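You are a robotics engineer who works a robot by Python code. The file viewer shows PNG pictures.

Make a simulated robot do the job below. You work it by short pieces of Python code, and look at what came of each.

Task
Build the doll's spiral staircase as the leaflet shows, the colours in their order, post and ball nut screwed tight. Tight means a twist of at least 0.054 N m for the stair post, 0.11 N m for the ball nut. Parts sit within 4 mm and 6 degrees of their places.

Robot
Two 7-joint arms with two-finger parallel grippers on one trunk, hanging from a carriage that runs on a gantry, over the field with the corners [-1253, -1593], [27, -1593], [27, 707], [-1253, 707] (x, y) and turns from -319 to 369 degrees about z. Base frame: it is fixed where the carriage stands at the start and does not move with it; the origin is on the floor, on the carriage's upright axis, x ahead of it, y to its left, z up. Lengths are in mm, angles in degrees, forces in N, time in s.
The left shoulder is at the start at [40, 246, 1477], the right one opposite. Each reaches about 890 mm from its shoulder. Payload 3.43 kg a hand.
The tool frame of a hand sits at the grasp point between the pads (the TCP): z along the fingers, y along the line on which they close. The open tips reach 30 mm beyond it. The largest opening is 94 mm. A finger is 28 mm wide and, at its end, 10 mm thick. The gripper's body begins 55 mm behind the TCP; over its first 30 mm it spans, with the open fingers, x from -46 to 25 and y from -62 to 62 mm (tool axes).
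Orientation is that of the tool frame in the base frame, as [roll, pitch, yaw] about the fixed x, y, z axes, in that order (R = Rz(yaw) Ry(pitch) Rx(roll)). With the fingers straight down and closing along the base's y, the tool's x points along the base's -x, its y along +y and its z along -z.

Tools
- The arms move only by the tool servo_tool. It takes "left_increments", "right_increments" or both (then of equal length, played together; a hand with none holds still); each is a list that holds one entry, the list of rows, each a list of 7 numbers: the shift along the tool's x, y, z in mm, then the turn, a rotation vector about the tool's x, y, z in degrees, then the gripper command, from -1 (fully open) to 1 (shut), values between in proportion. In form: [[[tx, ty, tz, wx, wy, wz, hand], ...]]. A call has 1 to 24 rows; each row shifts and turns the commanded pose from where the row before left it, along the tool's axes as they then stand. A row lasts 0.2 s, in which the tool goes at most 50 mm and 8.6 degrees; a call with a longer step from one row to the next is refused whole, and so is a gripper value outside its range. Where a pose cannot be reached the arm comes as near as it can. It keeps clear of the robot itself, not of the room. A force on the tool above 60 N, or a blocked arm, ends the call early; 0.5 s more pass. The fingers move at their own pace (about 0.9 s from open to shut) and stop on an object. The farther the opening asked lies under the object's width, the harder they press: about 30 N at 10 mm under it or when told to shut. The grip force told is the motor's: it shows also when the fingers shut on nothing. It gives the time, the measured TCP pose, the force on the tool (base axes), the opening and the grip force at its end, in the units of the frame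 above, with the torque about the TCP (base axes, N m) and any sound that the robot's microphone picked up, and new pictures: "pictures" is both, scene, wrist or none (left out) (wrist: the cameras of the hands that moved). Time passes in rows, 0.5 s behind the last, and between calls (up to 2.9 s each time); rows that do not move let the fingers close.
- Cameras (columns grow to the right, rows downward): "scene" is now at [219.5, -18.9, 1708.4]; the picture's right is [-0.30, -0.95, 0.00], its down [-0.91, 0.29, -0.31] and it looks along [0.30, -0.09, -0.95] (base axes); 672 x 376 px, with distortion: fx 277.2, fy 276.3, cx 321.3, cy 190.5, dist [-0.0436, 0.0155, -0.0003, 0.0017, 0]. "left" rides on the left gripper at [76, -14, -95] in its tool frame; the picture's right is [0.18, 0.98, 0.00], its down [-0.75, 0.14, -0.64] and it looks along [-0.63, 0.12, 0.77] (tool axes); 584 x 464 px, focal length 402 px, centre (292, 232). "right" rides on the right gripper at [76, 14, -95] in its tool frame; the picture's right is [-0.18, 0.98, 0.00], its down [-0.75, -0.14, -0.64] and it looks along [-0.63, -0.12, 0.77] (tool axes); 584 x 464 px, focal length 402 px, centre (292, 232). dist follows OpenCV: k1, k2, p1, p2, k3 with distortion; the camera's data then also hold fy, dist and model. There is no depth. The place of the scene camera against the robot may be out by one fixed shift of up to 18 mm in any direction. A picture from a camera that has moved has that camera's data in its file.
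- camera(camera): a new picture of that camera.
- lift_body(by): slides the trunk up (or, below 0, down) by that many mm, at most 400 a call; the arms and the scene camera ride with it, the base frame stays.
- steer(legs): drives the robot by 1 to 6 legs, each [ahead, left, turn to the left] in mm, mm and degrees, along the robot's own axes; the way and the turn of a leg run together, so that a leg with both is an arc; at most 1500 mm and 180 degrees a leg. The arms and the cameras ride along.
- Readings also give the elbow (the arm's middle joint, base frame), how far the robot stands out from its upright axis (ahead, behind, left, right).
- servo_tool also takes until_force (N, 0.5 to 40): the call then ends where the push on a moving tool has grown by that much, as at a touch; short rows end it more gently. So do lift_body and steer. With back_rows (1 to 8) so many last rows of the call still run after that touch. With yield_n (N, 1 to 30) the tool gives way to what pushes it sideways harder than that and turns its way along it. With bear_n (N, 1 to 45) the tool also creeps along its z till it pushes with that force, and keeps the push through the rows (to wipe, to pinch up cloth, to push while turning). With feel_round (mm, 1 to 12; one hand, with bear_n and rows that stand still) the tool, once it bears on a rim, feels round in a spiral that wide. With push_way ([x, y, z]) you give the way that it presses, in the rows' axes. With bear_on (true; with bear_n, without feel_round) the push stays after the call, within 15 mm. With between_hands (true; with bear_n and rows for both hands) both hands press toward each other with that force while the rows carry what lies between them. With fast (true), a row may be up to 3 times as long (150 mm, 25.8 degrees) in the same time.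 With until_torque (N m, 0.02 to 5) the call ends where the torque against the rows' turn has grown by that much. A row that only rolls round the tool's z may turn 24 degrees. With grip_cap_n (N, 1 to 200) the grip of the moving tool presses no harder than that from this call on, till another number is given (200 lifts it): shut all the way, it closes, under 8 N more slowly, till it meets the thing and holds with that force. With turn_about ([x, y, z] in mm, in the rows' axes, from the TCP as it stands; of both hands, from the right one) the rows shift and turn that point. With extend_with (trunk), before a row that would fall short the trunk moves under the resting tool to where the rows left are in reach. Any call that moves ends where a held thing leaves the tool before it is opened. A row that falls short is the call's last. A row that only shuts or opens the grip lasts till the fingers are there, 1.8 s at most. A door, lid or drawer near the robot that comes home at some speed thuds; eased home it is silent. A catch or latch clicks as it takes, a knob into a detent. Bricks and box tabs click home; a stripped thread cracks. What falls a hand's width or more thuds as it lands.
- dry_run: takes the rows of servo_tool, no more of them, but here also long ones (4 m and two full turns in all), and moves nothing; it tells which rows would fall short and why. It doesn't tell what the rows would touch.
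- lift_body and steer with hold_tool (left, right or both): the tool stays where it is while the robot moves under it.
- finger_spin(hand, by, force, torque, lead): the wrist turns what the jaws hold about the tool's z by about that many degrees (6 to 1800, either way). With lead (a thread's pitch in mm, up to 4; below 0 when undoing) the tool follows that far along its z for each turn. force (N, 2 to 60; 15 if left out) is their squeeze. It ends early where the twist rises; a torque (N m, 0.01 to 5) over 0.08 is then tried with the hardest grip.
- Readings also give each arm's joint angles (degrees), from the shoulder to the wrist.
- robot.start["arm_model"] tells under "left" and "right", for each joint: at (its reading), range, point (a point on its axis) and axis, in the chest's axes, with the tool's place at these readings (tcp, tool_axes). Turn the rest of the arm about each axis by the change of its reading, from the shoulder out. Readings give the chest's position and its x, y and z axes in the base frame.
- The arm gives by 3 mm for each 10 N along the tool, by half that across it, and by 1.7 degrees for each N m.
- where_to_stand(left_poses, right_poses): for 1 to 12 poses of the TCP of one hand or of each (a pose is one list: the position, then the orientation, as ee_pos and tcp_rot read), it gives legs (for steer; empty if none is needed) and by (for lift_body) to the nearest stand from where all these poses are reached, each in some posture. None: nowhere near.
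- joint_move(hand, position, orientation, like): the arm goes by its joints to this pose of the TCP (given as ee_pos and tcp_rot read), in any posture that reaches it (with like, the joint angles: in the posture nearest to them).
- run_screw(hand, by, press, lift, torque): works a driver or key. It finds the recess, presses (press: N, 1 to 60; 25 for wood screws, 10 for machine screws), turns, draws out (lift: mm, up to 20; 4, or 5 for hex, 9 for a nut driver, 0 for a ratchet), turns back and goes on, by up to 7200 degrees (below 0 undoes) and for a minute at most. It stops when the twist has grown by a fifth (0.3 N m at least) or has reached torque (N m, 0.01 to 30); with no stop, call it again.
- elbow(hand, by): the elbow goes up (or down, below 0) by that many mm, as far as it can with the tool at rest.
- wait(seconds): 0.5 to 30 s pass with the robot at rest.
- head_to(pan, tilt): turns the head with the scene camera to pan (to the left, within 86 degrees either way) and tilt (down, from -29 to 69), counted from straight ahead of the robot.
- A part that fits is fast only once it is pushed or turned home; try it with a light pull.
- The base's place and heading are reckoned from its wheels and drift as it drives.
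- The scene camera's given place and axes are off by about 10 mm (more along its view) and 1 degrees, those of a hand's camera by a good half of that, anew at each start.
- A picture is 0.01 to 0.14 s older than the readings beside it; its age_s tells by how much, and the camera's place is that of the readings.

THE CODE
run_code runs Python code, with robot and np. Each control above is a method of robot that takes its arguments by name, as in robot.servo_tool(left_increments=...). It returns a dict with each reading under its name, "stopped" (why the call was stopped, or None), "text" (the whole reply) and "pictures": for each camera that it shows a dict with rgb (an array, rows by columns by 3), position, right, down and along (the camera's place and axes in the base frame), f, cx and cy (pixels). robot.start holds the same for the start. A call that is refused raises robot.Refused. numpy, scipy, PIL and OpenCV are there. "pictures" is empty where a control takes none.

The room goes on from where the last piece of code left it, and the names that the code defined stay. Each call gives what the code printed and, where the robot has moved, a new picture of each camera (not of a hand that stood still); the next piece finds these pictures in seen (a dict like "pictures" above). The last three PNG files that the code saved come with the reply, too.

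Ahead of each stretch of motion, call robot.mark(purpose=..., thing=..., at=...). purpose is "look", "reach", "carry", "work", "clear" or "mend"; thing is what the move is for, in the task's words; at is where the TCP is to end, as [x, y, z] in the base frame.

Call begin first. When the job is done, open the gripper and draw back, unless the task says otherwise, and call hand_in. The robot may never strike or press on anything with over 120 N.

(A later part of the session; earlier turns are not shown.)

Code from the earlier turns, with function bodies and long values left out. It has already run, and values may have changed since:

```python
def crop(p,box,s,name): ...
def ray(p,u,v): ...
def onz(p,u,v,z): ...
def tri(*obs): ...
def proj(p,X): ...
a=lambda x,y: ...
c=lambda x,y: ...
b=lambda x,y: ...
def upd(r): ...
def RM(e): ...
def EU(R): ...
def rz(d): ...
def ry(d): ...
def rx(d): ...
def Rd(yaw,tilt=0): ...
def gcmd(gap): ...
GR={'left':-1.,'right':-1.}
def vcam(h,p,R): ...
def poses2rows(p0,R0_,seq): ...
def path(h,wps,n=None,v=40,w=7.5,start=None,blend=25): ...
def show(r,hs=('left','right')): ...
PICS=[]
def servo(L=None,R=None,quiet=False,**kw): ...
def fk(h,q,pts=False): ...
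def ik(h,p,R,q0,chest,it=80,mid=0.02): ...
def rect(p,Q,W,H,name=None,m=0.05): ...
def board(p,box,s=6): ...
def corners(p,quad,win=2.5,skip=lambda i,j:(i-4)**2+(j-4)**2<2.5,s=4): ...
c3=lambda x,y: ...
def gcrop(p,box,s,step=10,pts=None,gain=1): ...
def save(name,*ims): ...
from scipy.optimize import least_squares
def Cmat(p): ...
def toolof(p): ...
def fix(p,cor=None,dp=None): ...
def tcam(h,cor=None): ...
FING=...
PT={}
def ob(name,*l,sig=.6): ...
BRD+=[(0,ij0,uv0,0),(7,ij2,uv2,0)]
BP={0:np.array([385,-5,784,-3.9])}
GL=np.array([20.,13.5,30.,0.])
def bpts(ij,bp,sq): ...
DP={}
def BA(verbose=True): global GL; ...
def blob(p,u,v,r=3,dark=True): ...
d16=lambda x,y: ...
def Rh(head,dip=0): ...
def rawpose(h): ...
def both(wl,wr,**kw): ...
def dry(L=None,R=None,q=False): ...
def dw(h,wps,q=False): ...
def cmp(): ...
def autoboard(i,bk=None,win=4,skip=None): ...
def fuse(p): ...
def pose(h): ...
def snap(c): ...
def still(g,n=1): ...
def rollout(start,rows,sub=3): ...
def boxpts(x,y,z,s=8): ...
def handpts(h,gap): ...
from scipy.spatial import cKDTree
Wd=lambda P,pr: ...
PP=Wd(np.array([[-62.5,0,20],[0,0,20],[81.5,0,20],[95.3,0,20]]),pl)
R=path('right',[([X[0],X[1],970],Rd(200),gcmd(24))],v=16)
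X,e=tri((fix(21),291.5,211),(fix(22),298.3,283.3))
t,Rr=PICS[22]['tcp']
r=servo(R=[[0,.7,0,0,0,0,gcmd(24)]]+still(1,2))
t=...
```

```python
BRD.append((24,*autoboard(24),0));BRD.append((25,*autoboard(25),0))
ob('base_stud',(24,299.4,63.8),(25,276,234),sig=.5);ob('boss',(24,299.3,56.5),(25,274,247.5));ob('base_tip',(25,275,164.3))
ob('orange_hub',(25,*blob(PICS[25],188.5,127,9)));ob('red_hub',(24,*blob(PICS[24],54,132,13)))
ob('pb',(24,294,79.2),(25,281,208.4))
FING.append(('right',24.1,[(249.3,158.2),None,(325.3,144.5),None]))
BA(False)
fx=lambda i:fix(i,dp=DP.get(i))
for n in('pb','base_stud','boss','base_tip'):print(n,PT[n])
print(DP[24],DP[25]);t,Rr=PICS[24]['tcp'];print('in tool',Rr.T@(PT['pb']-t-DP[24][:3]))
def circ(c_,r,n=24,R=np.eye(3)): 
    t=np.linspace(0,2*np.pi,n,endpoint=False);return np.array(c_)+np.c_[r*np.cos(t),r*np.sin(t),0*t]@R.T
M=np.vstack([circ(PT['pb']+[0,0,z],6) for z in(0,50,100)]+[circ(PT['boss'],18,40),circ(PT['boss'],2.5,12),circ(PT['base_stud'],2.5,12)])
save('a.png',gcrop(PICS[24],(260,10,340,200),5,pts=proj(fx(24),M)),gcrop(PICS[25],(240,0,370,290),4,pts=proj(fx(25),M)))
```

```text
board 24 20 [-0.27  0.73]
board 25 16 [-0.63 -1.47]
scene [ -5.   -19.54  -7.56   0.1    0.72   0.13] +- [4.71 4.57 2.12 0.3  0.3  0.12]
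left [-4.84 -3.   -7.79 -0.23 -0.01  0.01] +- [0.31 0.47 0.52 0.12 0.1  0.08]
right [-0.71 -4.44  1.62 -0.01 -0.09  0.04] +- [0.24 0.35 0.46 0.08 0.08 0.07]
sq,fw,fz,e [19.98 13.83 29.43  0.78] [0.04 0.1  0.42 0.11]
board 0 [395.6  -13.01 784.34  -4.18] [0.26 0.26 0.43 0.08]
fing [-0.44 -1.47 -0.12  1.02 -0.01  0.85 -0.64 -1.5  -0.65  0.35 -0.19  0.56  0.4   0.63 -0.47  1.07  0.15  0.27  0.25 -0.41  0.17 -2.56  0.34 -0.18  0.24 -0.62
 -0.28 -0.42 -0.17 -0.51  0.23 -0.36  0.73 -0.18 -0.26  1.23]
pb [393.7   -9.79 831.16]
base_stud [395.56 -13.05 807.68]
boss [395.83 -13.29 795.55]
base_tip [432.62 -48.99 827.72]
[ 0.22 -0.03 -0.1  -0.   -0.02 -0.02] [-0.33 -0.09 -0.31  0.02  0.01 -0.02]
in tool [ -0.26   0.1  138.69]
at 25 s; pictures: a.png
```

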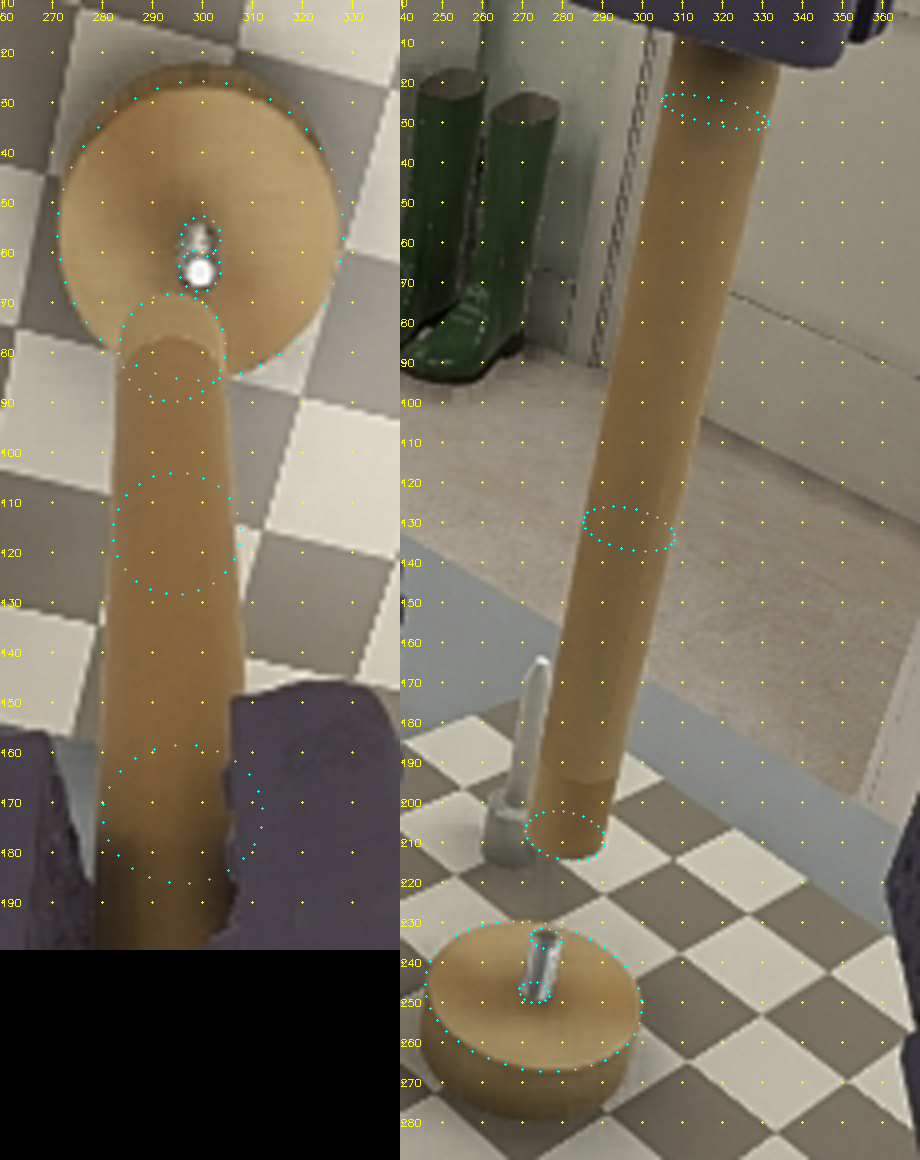

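```python
t,Rr=PICS[24]['tcp'];pbt=np.array([-.26,.1,138.7])
d=np.array([395.62,-13.08,810.5])-PT['pb']
Rn=Rd(200.1);tg=t+Rr@pbt+d-Rn@pbt;print(tg)
robot.mark(purpose='carry',thing='stair post',at=(tg-[0,0,8]).tolist())
servo(R=path('right',[(tg,Rn,1)],v=12,start=(t,Rr)))
pr=snap('right');pl=snap('left')
M=np.vstack([circ([395.62,-13.08,810.5+z],6) for z in(0,12,50)]+[circ(PT['boss'],18,40)])
def pfit(i,bk=None):
    "camera of picture i nudged so that the board fits"
    bk=max(BP) if bk is None else bk
    ij,uv=autoboard(i,bk);X=bpts(ij,BP[bk],GL[0])
    s=least_squares(lambda d:np.r_[(proj(fix(i,dp=d),X)-uv).ravel()/.3,d/[.6,.6,.6,.08,.08,.08]],np.zeros(6))
    print('dp',s.x);return fix(i,dp=s.x)
qr,ql=pfit(26),pfit(27)
save('a.png',gcrop(pr,(260,30,330,130),9,pts=proj(qr,M)),gcrop(pl,(240,180,320,280),9,pts=proj(ql,M)))
```

```text
[395.61 -12.87 949.29]
t 26.4 stopped: None
  right ('ee_pos', [396.4, -13.2, 949.8]) ('tcp_rot', [-179.8, -0.5, 20.0]) ('wrist_force', [0.0, 0.2, 0.0]) ('ft_torque', [0.01, -0.01, -0.01]) ('finger_gap', 11.1) ('grip_force', 30.0) ('joint angles', [104.6, 2.8, -128.2, 104.7, -50.3, 5.1, -11.3])
  chest [0.2, -0.3, 1326.7] {"right joints allow a turn about the tool's z of": [190.0, -170.0]}
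pic 26 right [396.09 -13.27 949.16] [-179.83   -0.38   20.04]
pic 27 left [334.07  60.81 891.38] [ -54.87  -89.74 -175.18]
board 26 21 [ 0.06 -0.13]
dp [ 0.03 -0.    0.03 -0.01  0.02 -0.04]
board 27 15 [-0.36 -0.62]
dp [-0.27 -0.15 -0.32  0.02  0.02 -0.  ]
at 26 s; pictures: scene, right, a.png
```

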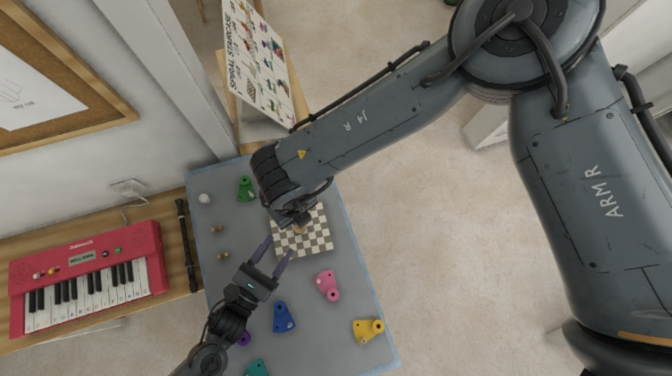

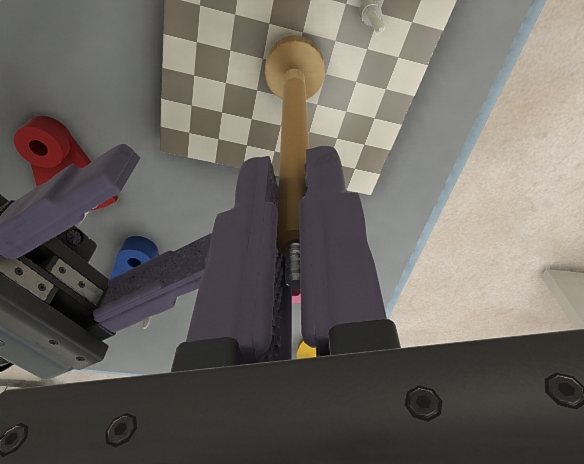

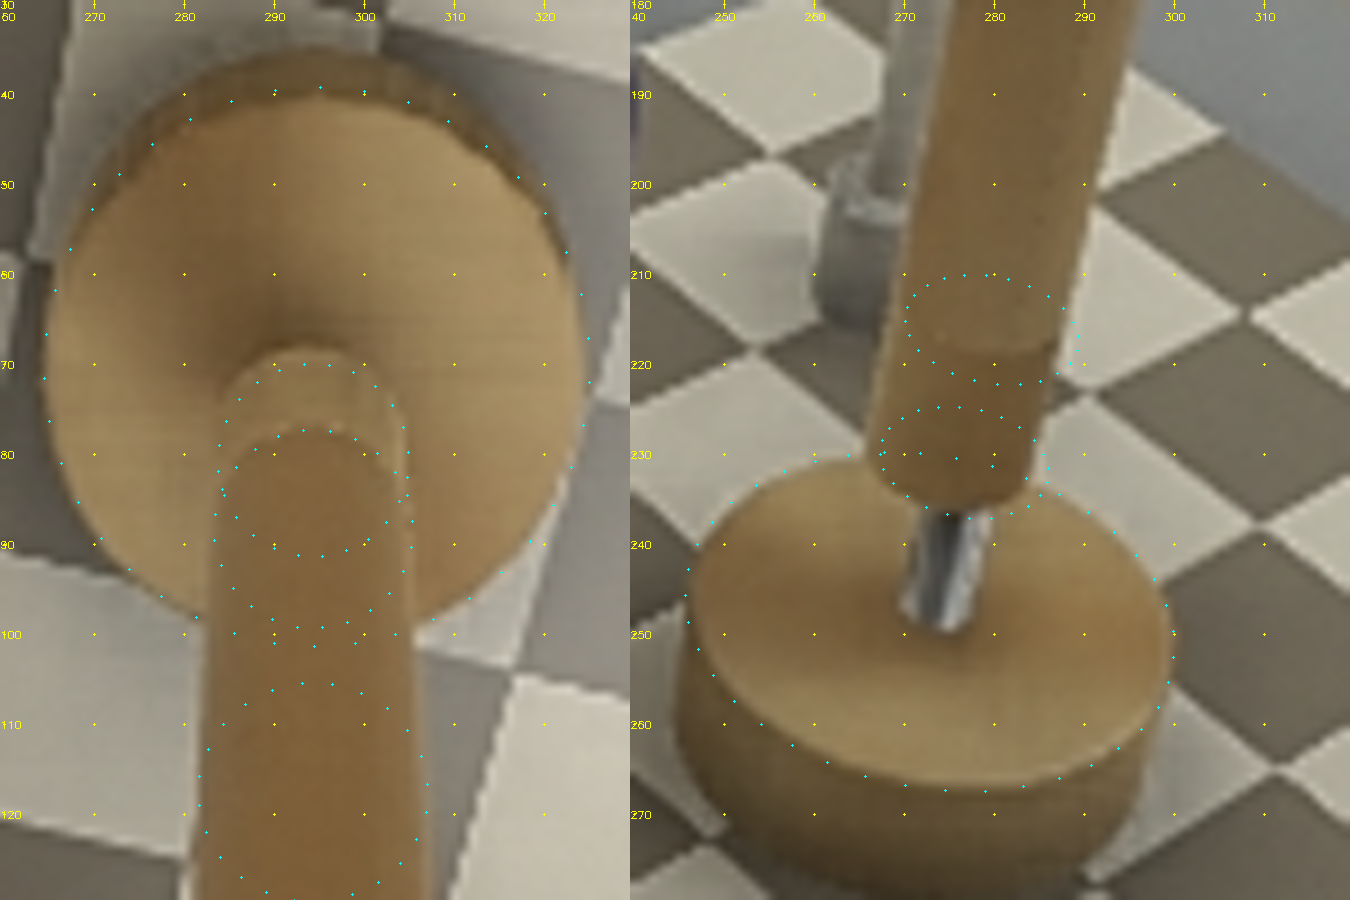

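```python
r=servo(R=[[0,0,.5,0,-.4,0,1],[0,0,1.5,0,0,0,1]],until_force=3)
pr=snap('right');pl=snap('left')
M=np.vstack([circ([395.62,-13.08,808.5+z],6) for z in(0,14,50)]+[circ(PT['boss'],18,40)])
qr,ql=pfit(len(PICS)-2),pfit(len(PICS)-1)
save('a.png',gcrop(pr,(260,30,330,130),9,pts=proj(qr,M)),gcrop(pl,(240,180,320,280),9,pts=proj(ql,M)))
```

```text
t 27.3 stopped: None
  right ('ee_pos', [396.3, -13.4, 947.1]) ('tcp_rot', [-179.6, 0.1, 20.0]) ('wrist_force', [0.1, -0.2, -0.4]) ('ft_torque', [-0.02, 0.0, -0.02]) ('finger_gap', 11.1) ('grip_force', 29.9) ('joint angles', [104.2, 2.9, -128.4, 104.2, -50.0, 5.4, -11.7])
  chest [0.2, -0.3, 1326.7] {"right joints allow a turn about the tool's z of": [190.0, -170.0]}
pic 28 right [396.51 -13.37 946.49] [-179.57    0.05   20.01]
pic 29 left [334.07  60.81 891.38] [ -54.73  -89.77 -175.25]
board 28 21 [ 0.22 -0.38]
dp [-0.26  0.02 -0.09  0.02  0.01  0.02]
board 29 15 [-0.39 -0.58]
dp [-0.21 -0.17 -0.37  0.02 -0.01 -0.04]
at 27 s; pictures: scene, a.png
```

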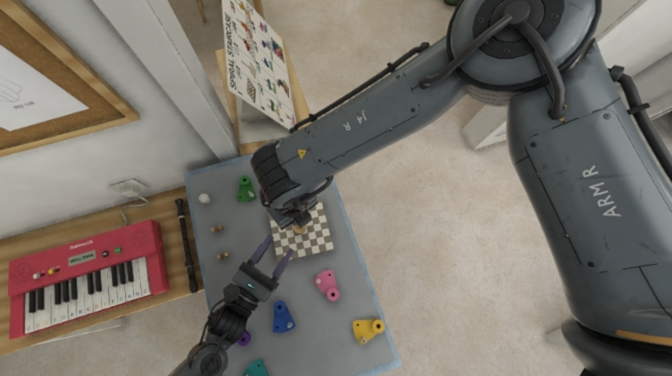

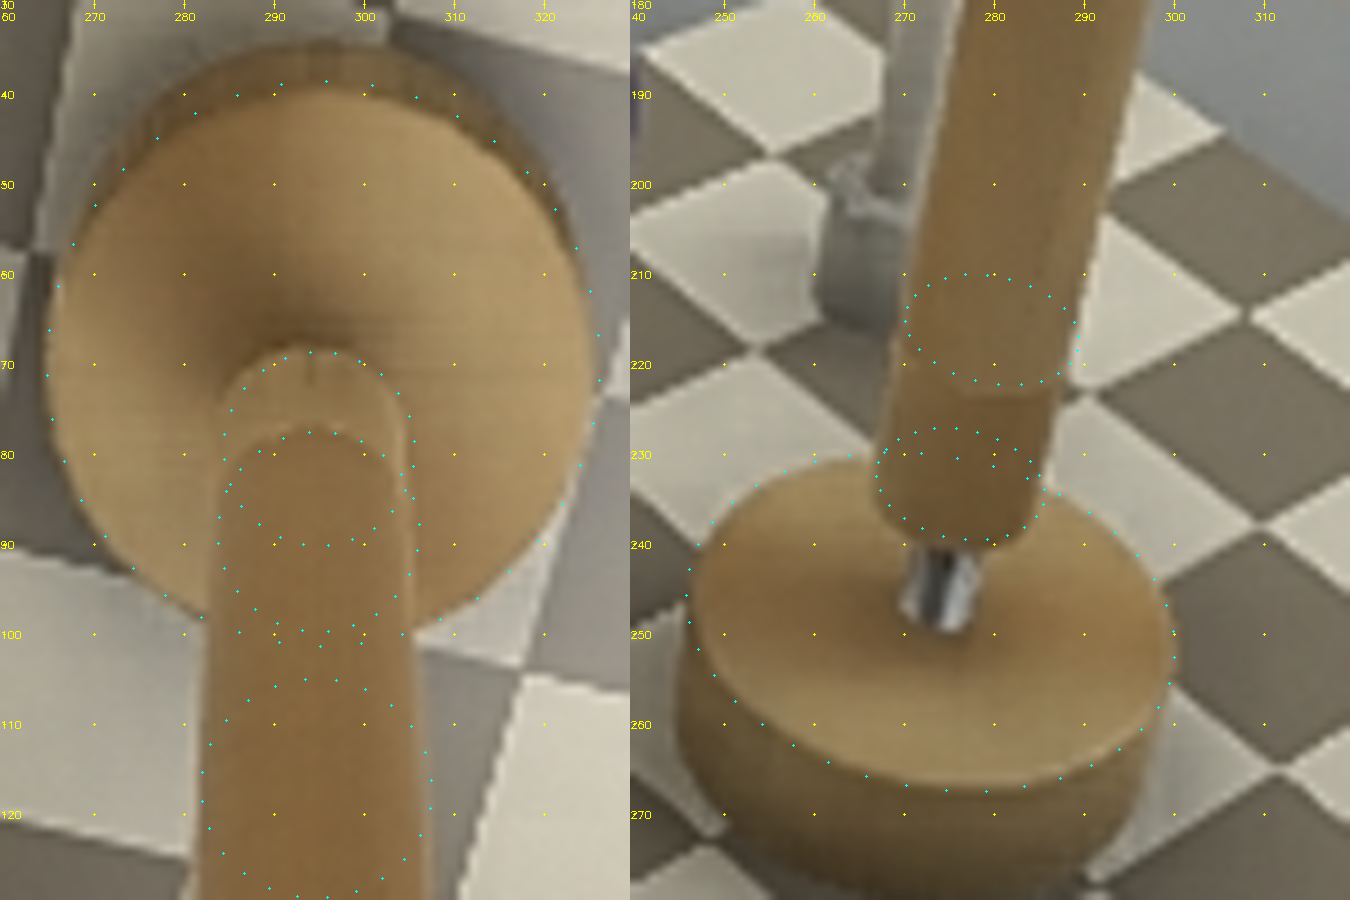

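```python
r=servo(R=[[0,0.15,1.2,0,0,0,1]]+[[0,0,1.2,0,0,0,1]]*9,until_force=3)
print(r['text'][:300])
pr=snap('right');pl=snap('left')
zb=pr['tcp'][0][2]-138.6;print(zb)
M=np.vstack([circ([395.62,-13.08,zb+z],6) for z in(0,14,50)]+[circ(PT['boss'],18,40)])
qr,ql=pfit(len(PICS)-2),pfit(len(PICS)-1)
save('a.png',gcrop(pr,(260,30,330,130),9,pts=proj(qr,M)),gcrop(pl,(240,180,320,280),9,pts=proj(ql,M)))
```

```text
t 29.6 stopped: stopped in row 9 (right hand): the force on the tool changed by as much as was asked; the commanded pose now lies on the row's line, as far along as the tool got
  right ('ee_pos', [396.3, -12.6, 939.9]) ('tcp_rot', [-179.8, 0.2, 20.0]) ('wrist_force', [-0.3, -0.4, 0.7]) ('ft_torque', [-0.07, -0.02, -0.02]) ('finger_gap', 11.1) ('grip_force', 29.9) ('joint angles', [103.2, 2.3, -128.8, 103.3, -50.0, 5.0, -12.0])
  chest [0.2, -0.3, 1326.7] {"right joints allow a turn about the tool's z of": [190.0, -170.0], 'stopped in row 9 (right hand)': "the force on the tool changed by as much as was asked; the commanded pose now lies on the row's line, as far along as the tool got"}
time: 29.6
left_ee_pos: [334.3, 61.0, 891.9]
left_tcp_rot: [-52.9, -89.8, -177.3]
left_wrist_force: [-0.4, -0.7, 0.3]
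left_ft_torque: [0.01, -0.01, 0.01]
left_finger_gap: 50.5
left_grip_force: 0.0
left_joint angles: [-0.6, 45.9, -67.4, 105.6, 24.5, 19.8, -154.7]
left_elbow: [50.4, 469.2, 1070.2]
rig
pic 30 right [396.17 -12.81 938.88] [-179.82    0.21   20.03]
pic 31 left [334.01  60.81 891.36] [ -54.65  -89.77 -175.43]
800.2841482463915
board 30 20 [-0.15  0.29]
dp [-0.01 -0.04 -0.47 -0.01 -0.    0.01]
board 31 15 [-0.28 -0.45]
dp [-0.24 -0.12 -0.23  0.    0.02  0.02]
at 30 s; pictures: scene, right, a.png
```

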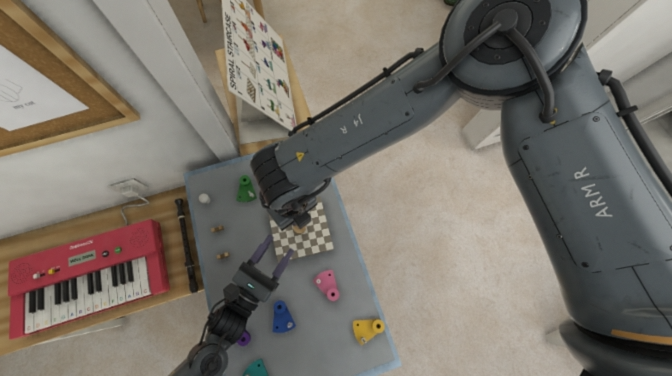

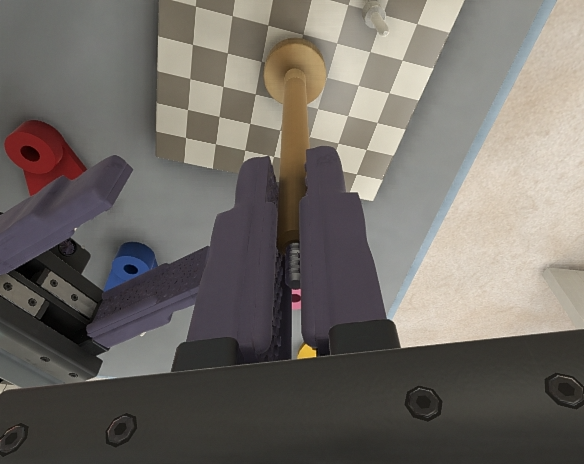

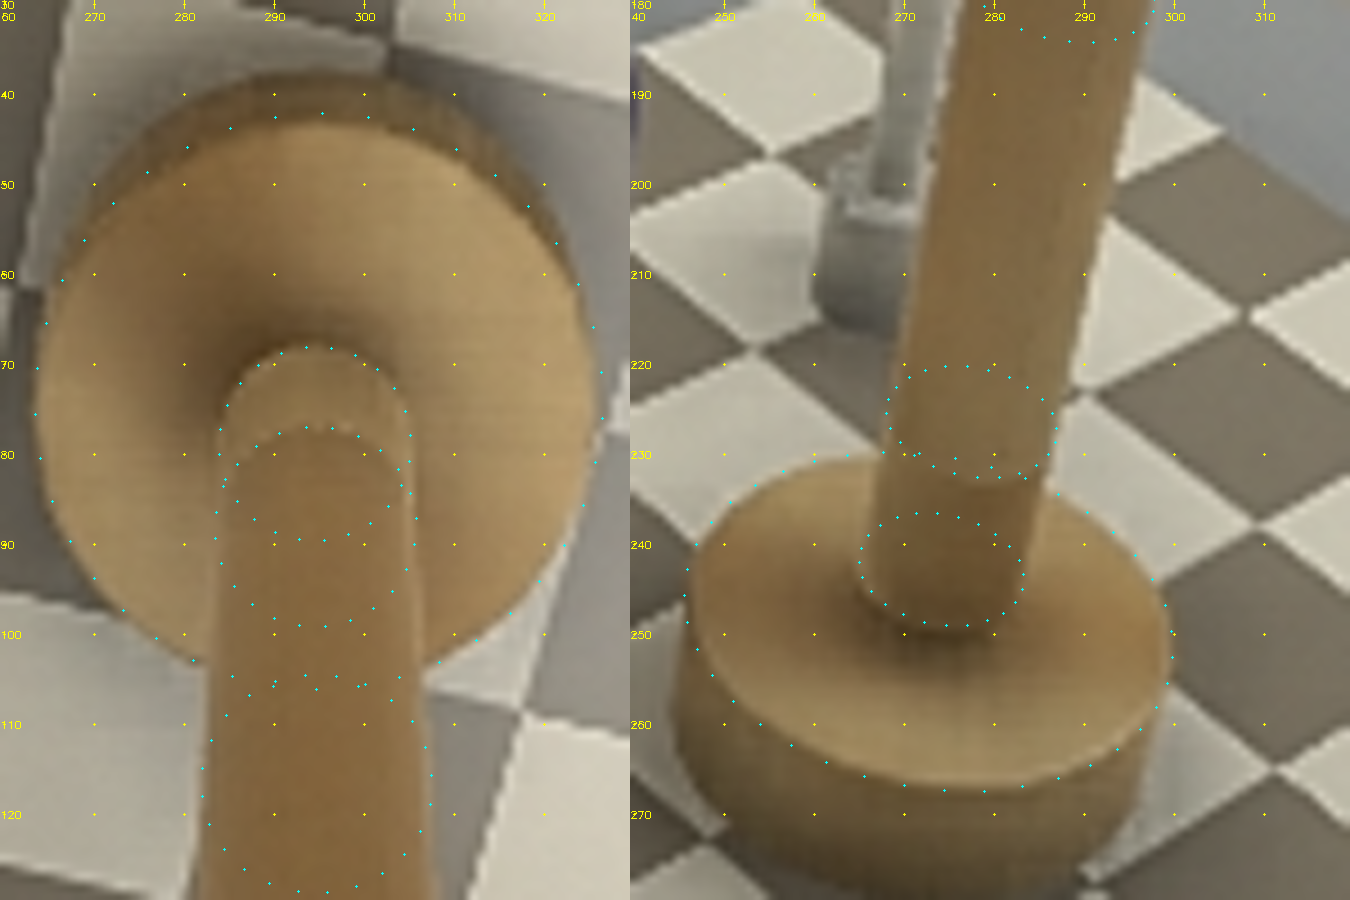

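```python
robot.mark(purpose='work',thing='stair post',at=[396,-13,935])
r=servo(R=[[0,0,0,0,0,20,1]]*8,bear_n=4)
pr=snap('right');pl=snap('left')
zb=pr['tcp'][0][2]-138.6;print(zb)
M=np.vstack([circ([395.62,-13.08,800.3+z],6) for z in(0,14,50)]+[circ(PT['boss'],18,40)])
qr,ql=pfit(len(PICS)-2),pfit(len(PICS)-1)
save('a.png',gcrop(pr,(260,30,330,130),9,pts=proj(qr,M)),gcrop(pl,(240,180,320,280),9,pts=proj(ql,M)))
```

```text
t 31.6 stopped: None
  right ('ee_pos', [395.2, -13.6, 938.9]) ('tcp_rot', [179.9, 0.0, -140.3]) ('wrist_force', [-1.3, -1.3, 3.5]) ('ft_torque', [0.08, -0.06, 0.07]) ('finger_gap', 11.1) ('grip_force', 29.9) ('joint angles', [83.1, 12.0, -103.9, 99.5, -75.9, -9.1, 137.4])
  chest [-0.0, -0.4, 1326.8] {"right joints allow a turn about the tool's z of": [30.0, -330.0]}
pic 32 right [394.99 -13.52 938.2 ] [ 179.91   -0.02 -140.27]
pic 33 left [333.63  60.48 891.22] [ -53.33  -89.73 -176.73]
799.5968569525684
board 32 23 [ 0.   -0.36]
dp [ 0.21 -0.01 -0.16 -0.06 -0.06  0.31]
board 33 15 [-0.23 -0.62]
dp [-0.22 -0.   -0.31  0.01  0.02 -0.01]
at 32 s; pictures: scene, right, a.png
```

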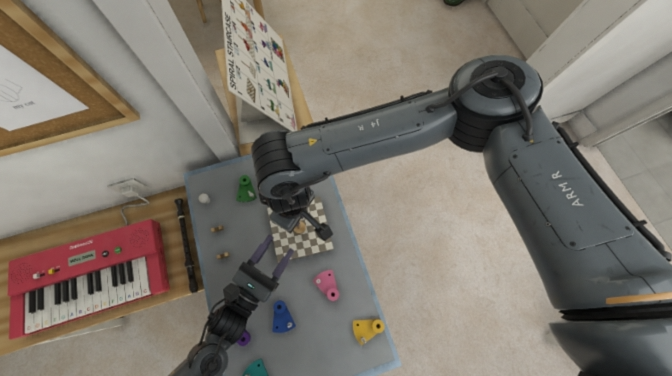

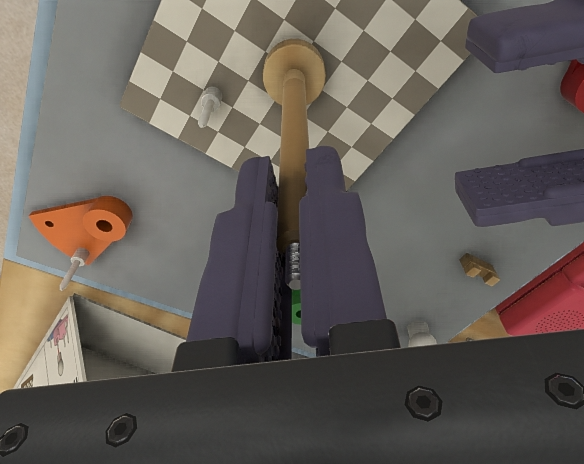

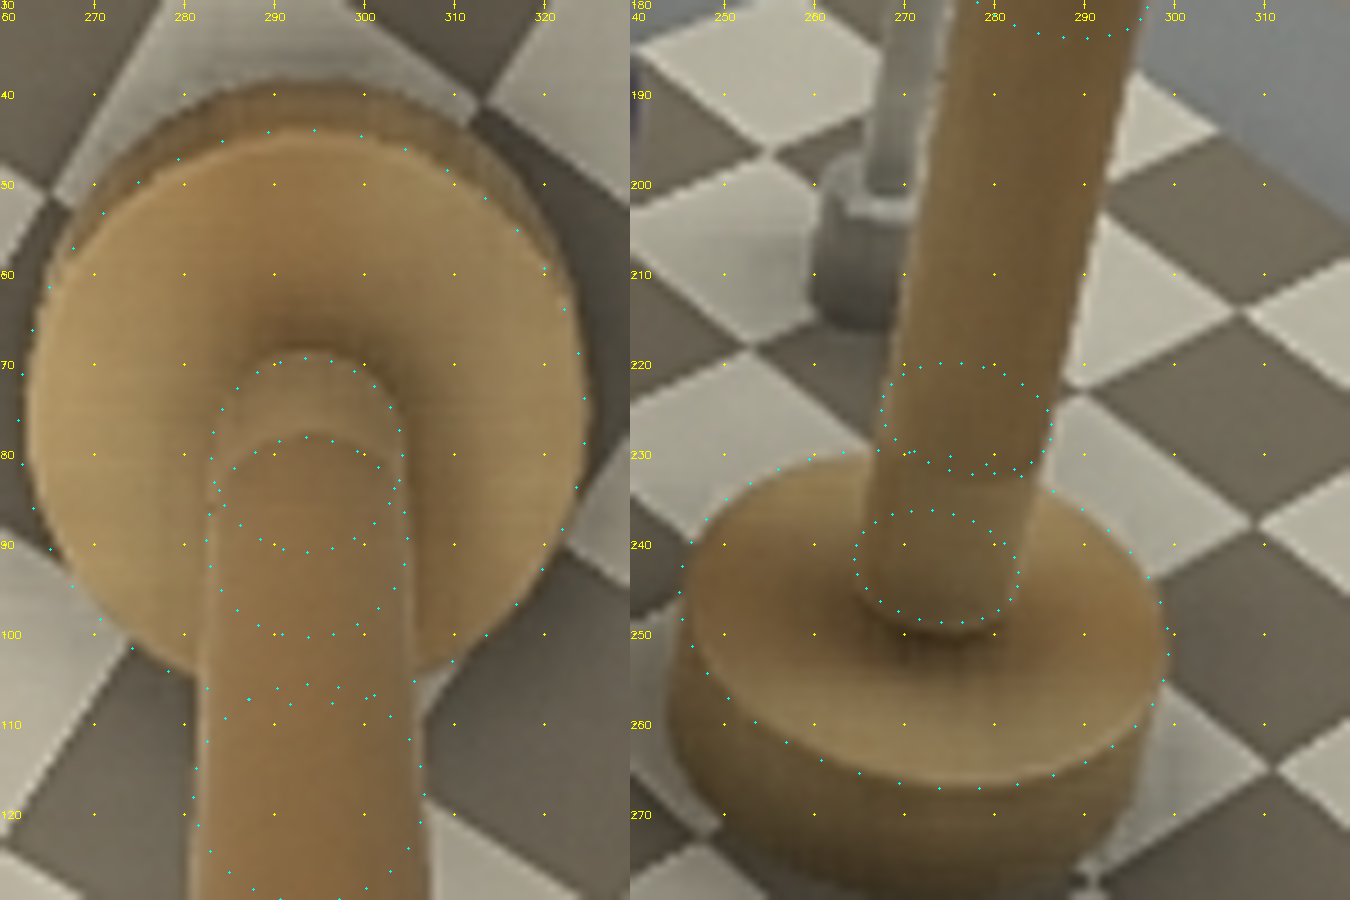

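```python
r=upd(robot.finger_spin(hand='right',by=900,force=20,torque=0.08,lead=0.8));show(r,['right'])
GR['right']=gcmd(r['right_finger_gap'])
pr=snap('right');pl=snap('left')
qr,ql=pfit(len(PICS)-2),pfit(len(PICS)-1)
save('a.png',gcrop(pr,(260,30,330,130),9,pts=proj(qr,M)),gcrop(pl,(240,180,320,280),9,pts=proj(ql,M)))
```

```text
t 69.7 stopped: None
  right ('ee_pos', [394.1, -13.0, 936.3]) ('tcp_rot', [179.8, 0.5, -140.9]) ('wrist_force', [-0.2, -0.7, -1.0]) ('ft_torque', [0.0, -0.02, 0.0]) ('finger_gap', 19.0) ('grip_force', 0.1) ('joint angles', [74.9, 13.8, -94.4, 98.3, -83.6, -15.9, 135.1])
  chest [1.5, 0.5, 1327.9] {'left_mean force': [0.01, 0.13, -0.2], 'right_mean force': [-0.15, -0.11, -0.22], 'fingers rolled': 900.0, 'strokes': 6}
pic 34 right [395.01 -13.74 935.92] [ 179.81    0.53 -140.95]
pic 35 left [334.58  61.03 891.56] [ -50.55  -89.7  -179.53]
board 34 5 [-2.08  1.97]
dp [-0.86  0.06 -0.47 -0.11 -0.09  0.78]
board 35 10 [0.62 1.  ]
dp [-1.29 -1.59 -0.95 -0.21  0.24  1.01]
at 70 s; pictures: scene, right, a.png
```

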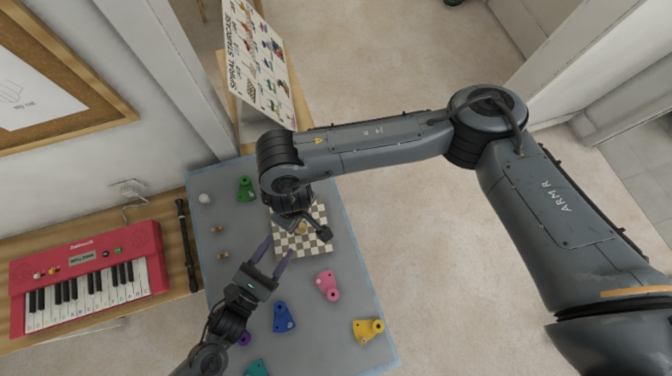

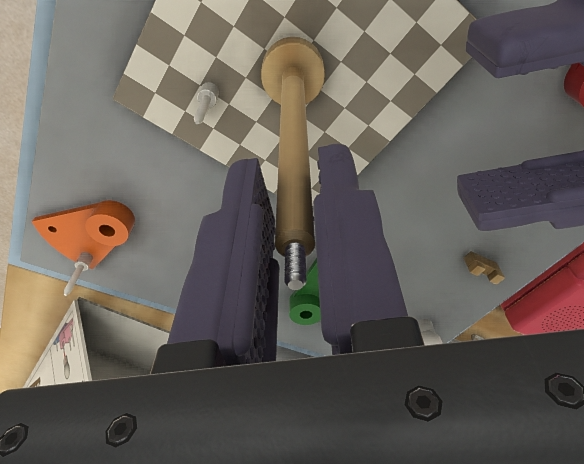

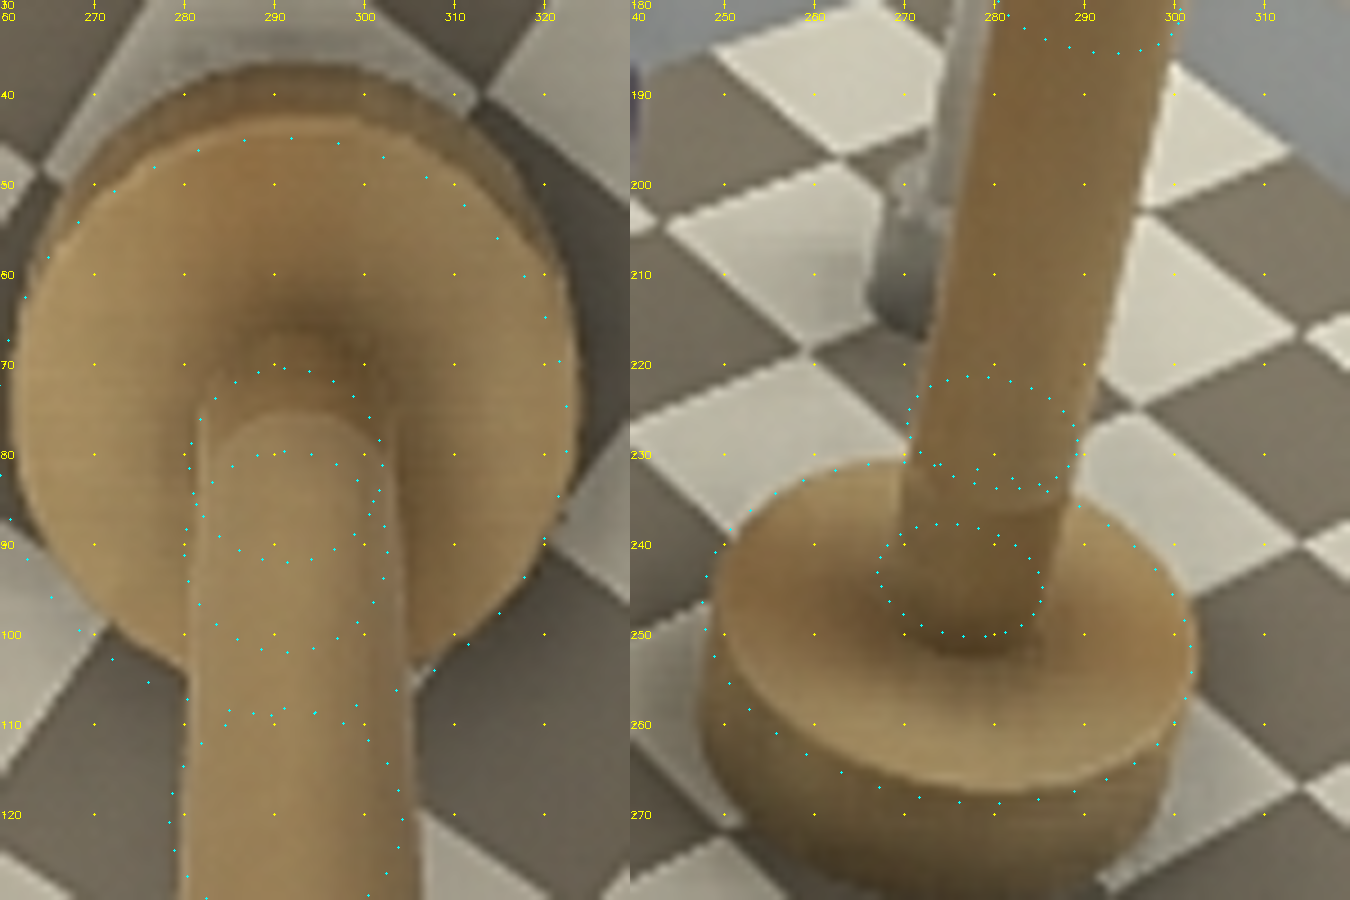

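```python
Rl=Rh(-50,45);tip=np.array([350,38,784.3]);tg=tip-Rl@[-14,0,30];print(tg)
L=path('left',[(tg+[0,0,25],Rh(-50,42),gcmd(30)),(tg+[0,0,4],Rl,None,14)])
ro=rollout(pose('left'),L);HP=handpts('left',50)
A=Wd(handpts('left',30),ro[-1]);t,Rr=pose('right')
sw=np.vstack([Wd(handpts('right',20),(t,Rd(y))) for y in range(0,360,20)]);T=cKDTree(sw)
print(min(T.query(Wd(HP,x))[0].min() for x in ro[::2]),T.query(A)[0].min(),np.linalg.norm(A-[266,129,818],axis=1).min())
if dry(L):
    robot.mark(purpose='reach',thing='staircase base',at=tg.tolist())
    servo(L)
    robot.mark(purpose='work',thing='staircase base',at=tg.tolist())
    r=servo(still(gcmd(30),4),bear_n=12,push_way=(Rl.T@[0,0,-1]).tolist(),bear_on=True)
    pl=snap('left');pr=snap('right')
```

```text
[342.73  46.67 815.41]
18.877868651696055 25.652017008328695 34.68824306635378
every row is in reach
t 71.8 stopped: None
  left ('ee_pos', [343.3, 45.9, 818.7]) ('tcp_rot', [-180.0, -45.1, -49.7]) ('wrist_force', [0.4, -0.3, 0.3]) ('ft_torque', [-0.05, 0.03, -0.01]) ('finger_gap', 29.6) ('grip_force', 0.1) ('joint angles', [11.6, 43.3, -68.1, 112.1, -4.4, -33.4, -143.9])
  chest [1.6, 0.5, 1327.9] {"left joints allow a turn about the tool's z of": [70.0, -270.0]}
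t 72.8 stopped: None
  left ('ee_pos', [343.7, 44.7, 815.9]) ('tcp_rot', [-179.9, -45.7, -50.0]) ('wrist_force', [-0.4, -0.4, 12.0]) ('ft_torque', [-0.16, -0.04, 0.01]) ('finger_gap', 29.6) ('grip_force', 0.0) ('joint angles', [11.5, 42.9, -68.3, 111.2, -3.7, -32.5, -144.5])
  chest [2.0, 0.5, 1328.0] {'left_mean force': [-0.09, 0.27, 8.09], 'left_still pressing with': 12, 'right_mean force': [-0.13, -0.07, 0.13], "left joints allow a turn about the tool's z of": [70.0, -270.0]}
pic 36 left [344.34  44.53 815.41] [-179.94  -45.67  -49.99]
pic 37 right [395.34 -14.28 935.53] [ 179.83    0.46 -140.92]
at 73 s; pictures: scene, left
```

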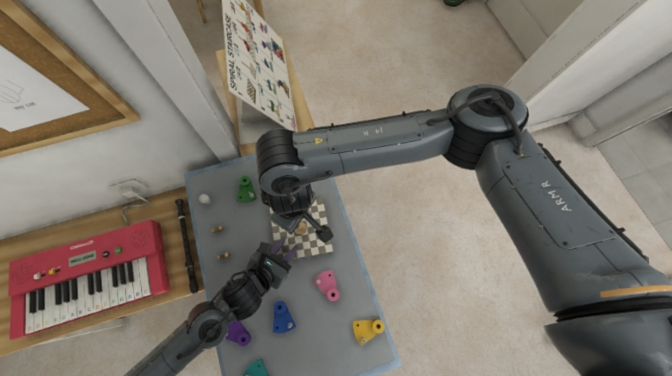

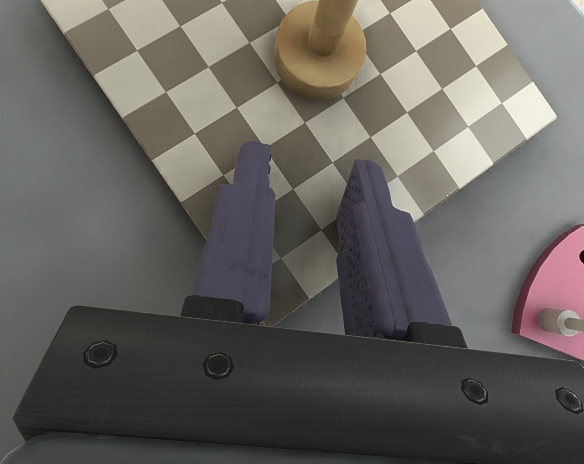

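```python
robot.mark(purpose='work',thing='stair post',at=[395,-14,934])
r=upd(robot.finger_spin(hand='right',by=900,force=20,torque=0.09,lead=0.8));show(r)
GR['right']=gcmd(r['right_finger_gap'])
pr=snap('right');pl=snap('left')
save('a.png',gcrop(PICS[36],(270,0,380,110),7),gcrop(pl,(270,0,380,110),7))
```

```text
t 100.7 stopped: the twist at the wrist rose to the torque asked for
  left ('ee_pos', [343.8, 44.9, 815.9]) ('tcp_rot', [-179.8, -45.6, -49.9]) ('wrist_force', [-0.4, 0.5, 11.2]) ('ft_torque', [-0.15, -0.05, -0.03]) ('finger_gap', 29.6) ('grip_force', 0.1) ('joint angles', [11.6, 42.9, -68.3, 111.1, -3.8, -32.5, -144.5])
  right ('ee_pos', [393.2, -13.3, 936.8]) ('tcp_rot', [180.0, -0.9, 5.6]) ('wrist_force', [-0.3, 0.2, -0.4]) ('ft_torque', [-0.01, 0.02, -0.01]) ('finger_gap', 19.1) ('grip_force', 0.0) ('joint angles', [85.0, 11.5, -107.1, 100.7, -73.0, -8.9, -6.9])
  chest [1.9, 0.6, 1328.4] {'left_mean force': [-0.21, 0.04, 11.29], 'left_still pressing with': 12, 'right_mean force': [0.83, -0.39, -0.8], 'fingers rolled': 375.0, 'strokes': 5}
pic 38 right [393.85 -13.3  936.24] [179.99  -0.82   5.6 ]
pic 39 left [344.67  44.92 815.4 ] [-179.86  -45.6   -49.99]
at 101 s; pictures: scene, right, a.png
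```

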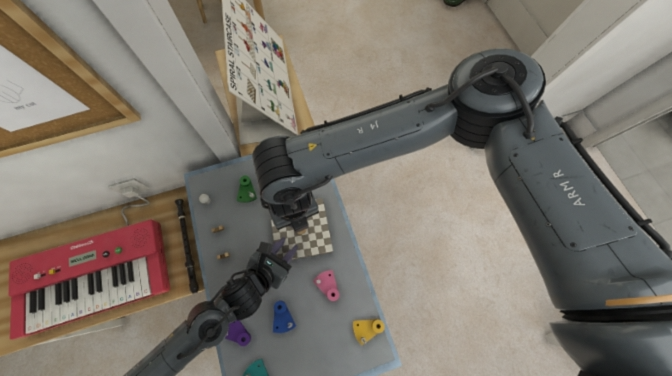

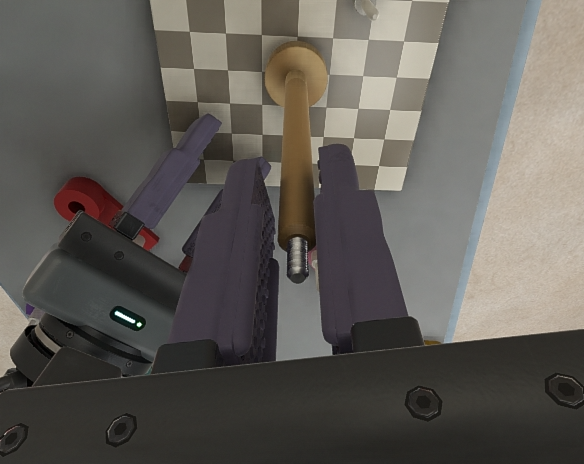

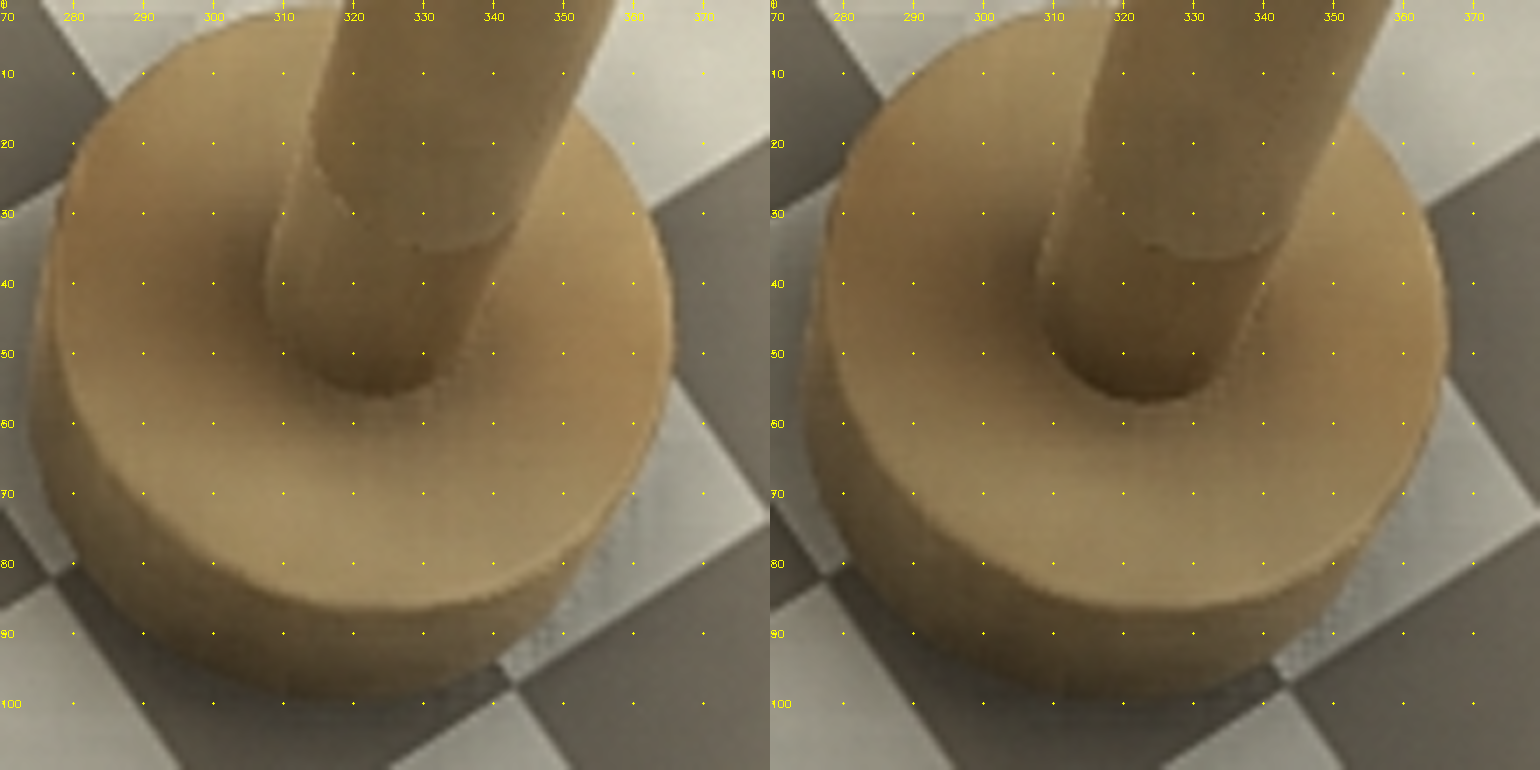

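```python
def findboard(i,guess):
    "coarse search of base pose by correlation with the chequer"
    p=PICS[i];q=fix(i);g=p['rgb'].astype(np.float32).mean(2)
    ij=np.array([(a_+u,b_+v) for a_ in range(8) for b_ in range(8) for u in(.1,.5,.9) for v in(.1,.5,.9)]);ij=ij[np.linalg.norm(ij-4,axis=1)>1.3]
    sg=(np.floor(ij).sum(1)%2)*2-1;best=(-1e9,None)
    for dx in np.arange(-5,5.1,1):
      for dy in np.arange(-5,5.1,1):
        for da in np.arange(-4,4.1,1):
            bp=guess+[dx,dy,0,da];uv=proj(q,bpts(ij,bp,GL[0])).round().astype(int)
            ok=(uv[:,0]>=0)&(uv[:,0]<g.shape[1])&(uv[:,1]>=0)&(uv[:,1]<g.shape[0])
            v=g[uv[ok,1],uv[ok,0]];s=((v-v.mean())*sg[ok]).sum()
            if s>best[0]: best=(s,bp)
    return best[1]
BP[1]=findboard(39,BP[0]);print(BP[1])
for i in(26,28,30): BRD.append((i,*autoboard(i,0),0))
for i in(37,38,39): BRD.append((i,*autoboard(i,1,win=5),1))
ob('orange_hub',(37,*blob(PICS[37],107,230,13)));ob('orange_hole',(37,*blob(PICS[37],52,229,8)));ob('green_hub',(37,*blob(PICS[37],305,314,9)))
BA(False)
BRD[-3:]=[(i,*autoboard(i,1,win=5),1) for i in(37,38,39)]
BA(False)
for i in(37,38,39):print(DP[i])
C=BP[1][:3]
M=np.vstack([circ(C+[0,0,z],6,30) for z in(12,26)]+[circ(C+[0,0,z],17.5,60) for z in(0,12)])
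save('a.png',gcrop(PICS[39],(270,0,380,110),10,pts=proj(fx(39),M)))
print(tri((fx(38),298,277.5),(fx(37),295.5,284)))
save('b.png',gcrop(PICS[37],(270,220,320,300),8,pts=proj(fx(37),[C+[0,0,168]])),gcrop(PICS[38],(270,220,320,300),8,pts=proj(fx(38),[C+[0,0,168]])))
```

```text
[390.6  -18.01 784.34  -0.18]
board 26 21 [ 0.06 -0.13]
board 28 21 [ 0.22 -0.38]
board 30 20 [-0.15  0.29]
board 37 2 [-0.3   1.56]
board 38 1 [-3.23  2.12]
board 39 0 None
scene [ -4.44 -19.04  -7.53   0.13   0.68   0.13] +- [4.67 4.55 1.99 0.3  0.3  0.12]
left [-4.86 -3.07 -7.74 -0.25 -0.    0.  ] +- [0.31 0.44 0.45 0.11 0.1  0.08]
right [-0.73 -4.49  1.81 -0.01 -0.08  0.03] +- [0.21 0.31 0.38 0.07 0.07 0.06]
sq,fw,fz,e [19.97 13.82 29.45  0.76] [0.03 0.09 0.37 0.1 ]
board 0 [395.6  -13.05 784.29  -4.17] [0.21 0.19 0.38 0.08]
board 1 [394.39 -14.13 784.29  -7.24] [0.37 0.32 1.07 0.4 ]
fing [-0.63 -1.49 -0.29  1.06  0.14  0.85 -0.54 -1.45 -0.6   0.33 -0.16  0.49  0.35  0.66 -0.53  1.04  0.22  0.27  0.18 -0.4   0.1  -2.6   0.42 -0.18  0.18 -0.61
 -0.35 -0.47 -0.21 -0.53  0.23 -0.36  0.73 -0.2  -0.31  1.23]
board 37 12 [-0.21  0.03]
board 38 14 [-0.19 -0.48]
board 39 20 [-1.59  0.23]
scene [ -4.5  -19.05  -7.68   0.13   0.69   0.15] +- [4.67 4.55 1.96 0.3  0.3  0.12]
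left [-4.89 -3.02 -7.7  -0.23  0.01  0.01] +- [0.22 0.37 0.37 0.09 0.07 0.07]
right [-0.69 -4.51  1.79 -0.02 -0.1   0.05] +- [0.21 0.29 0.37 0.06 0.07 0.06]
sq,fw,fz,e [19.98 13.82 29.45  0.76] [0.03 0.09 0.34 0.09]
board 0 [395.59 -13.04 784.31  -4.19] [0.2  0.19 0.32 0.07]
board 1 [394.58 -13.93 784.31  -7.42] [0.22 0.22 1.05 0.07]
fing [-0.58 -1.42 -0.23  1.07  0.1   0.8  -0.54 -1.53 -0.69  0.32 -0.26  0.51  0.33  0.65 -0.54  1.05  0.15  0.26  0.16 -0.41  0.07 -2.58  0.36 -0.18  0.14 -0.62
 -0.38 -0.45 -0.21 -0.49  0.19 -0.37  0.72 -0.17 -0.34  1.23]
[0.03 0.15 0.06 0.01 0.   0.01]
[-0.14  0.08 -0.16  0.01  0.01 -0.01]
[-0.12 -0.27 -0.02 -0.02  0.01 -0.  ]
(array([395.29, -14.13, 953.14]), [0.0, 0.0])
at 101 s; pictures: a.png, b.png
```

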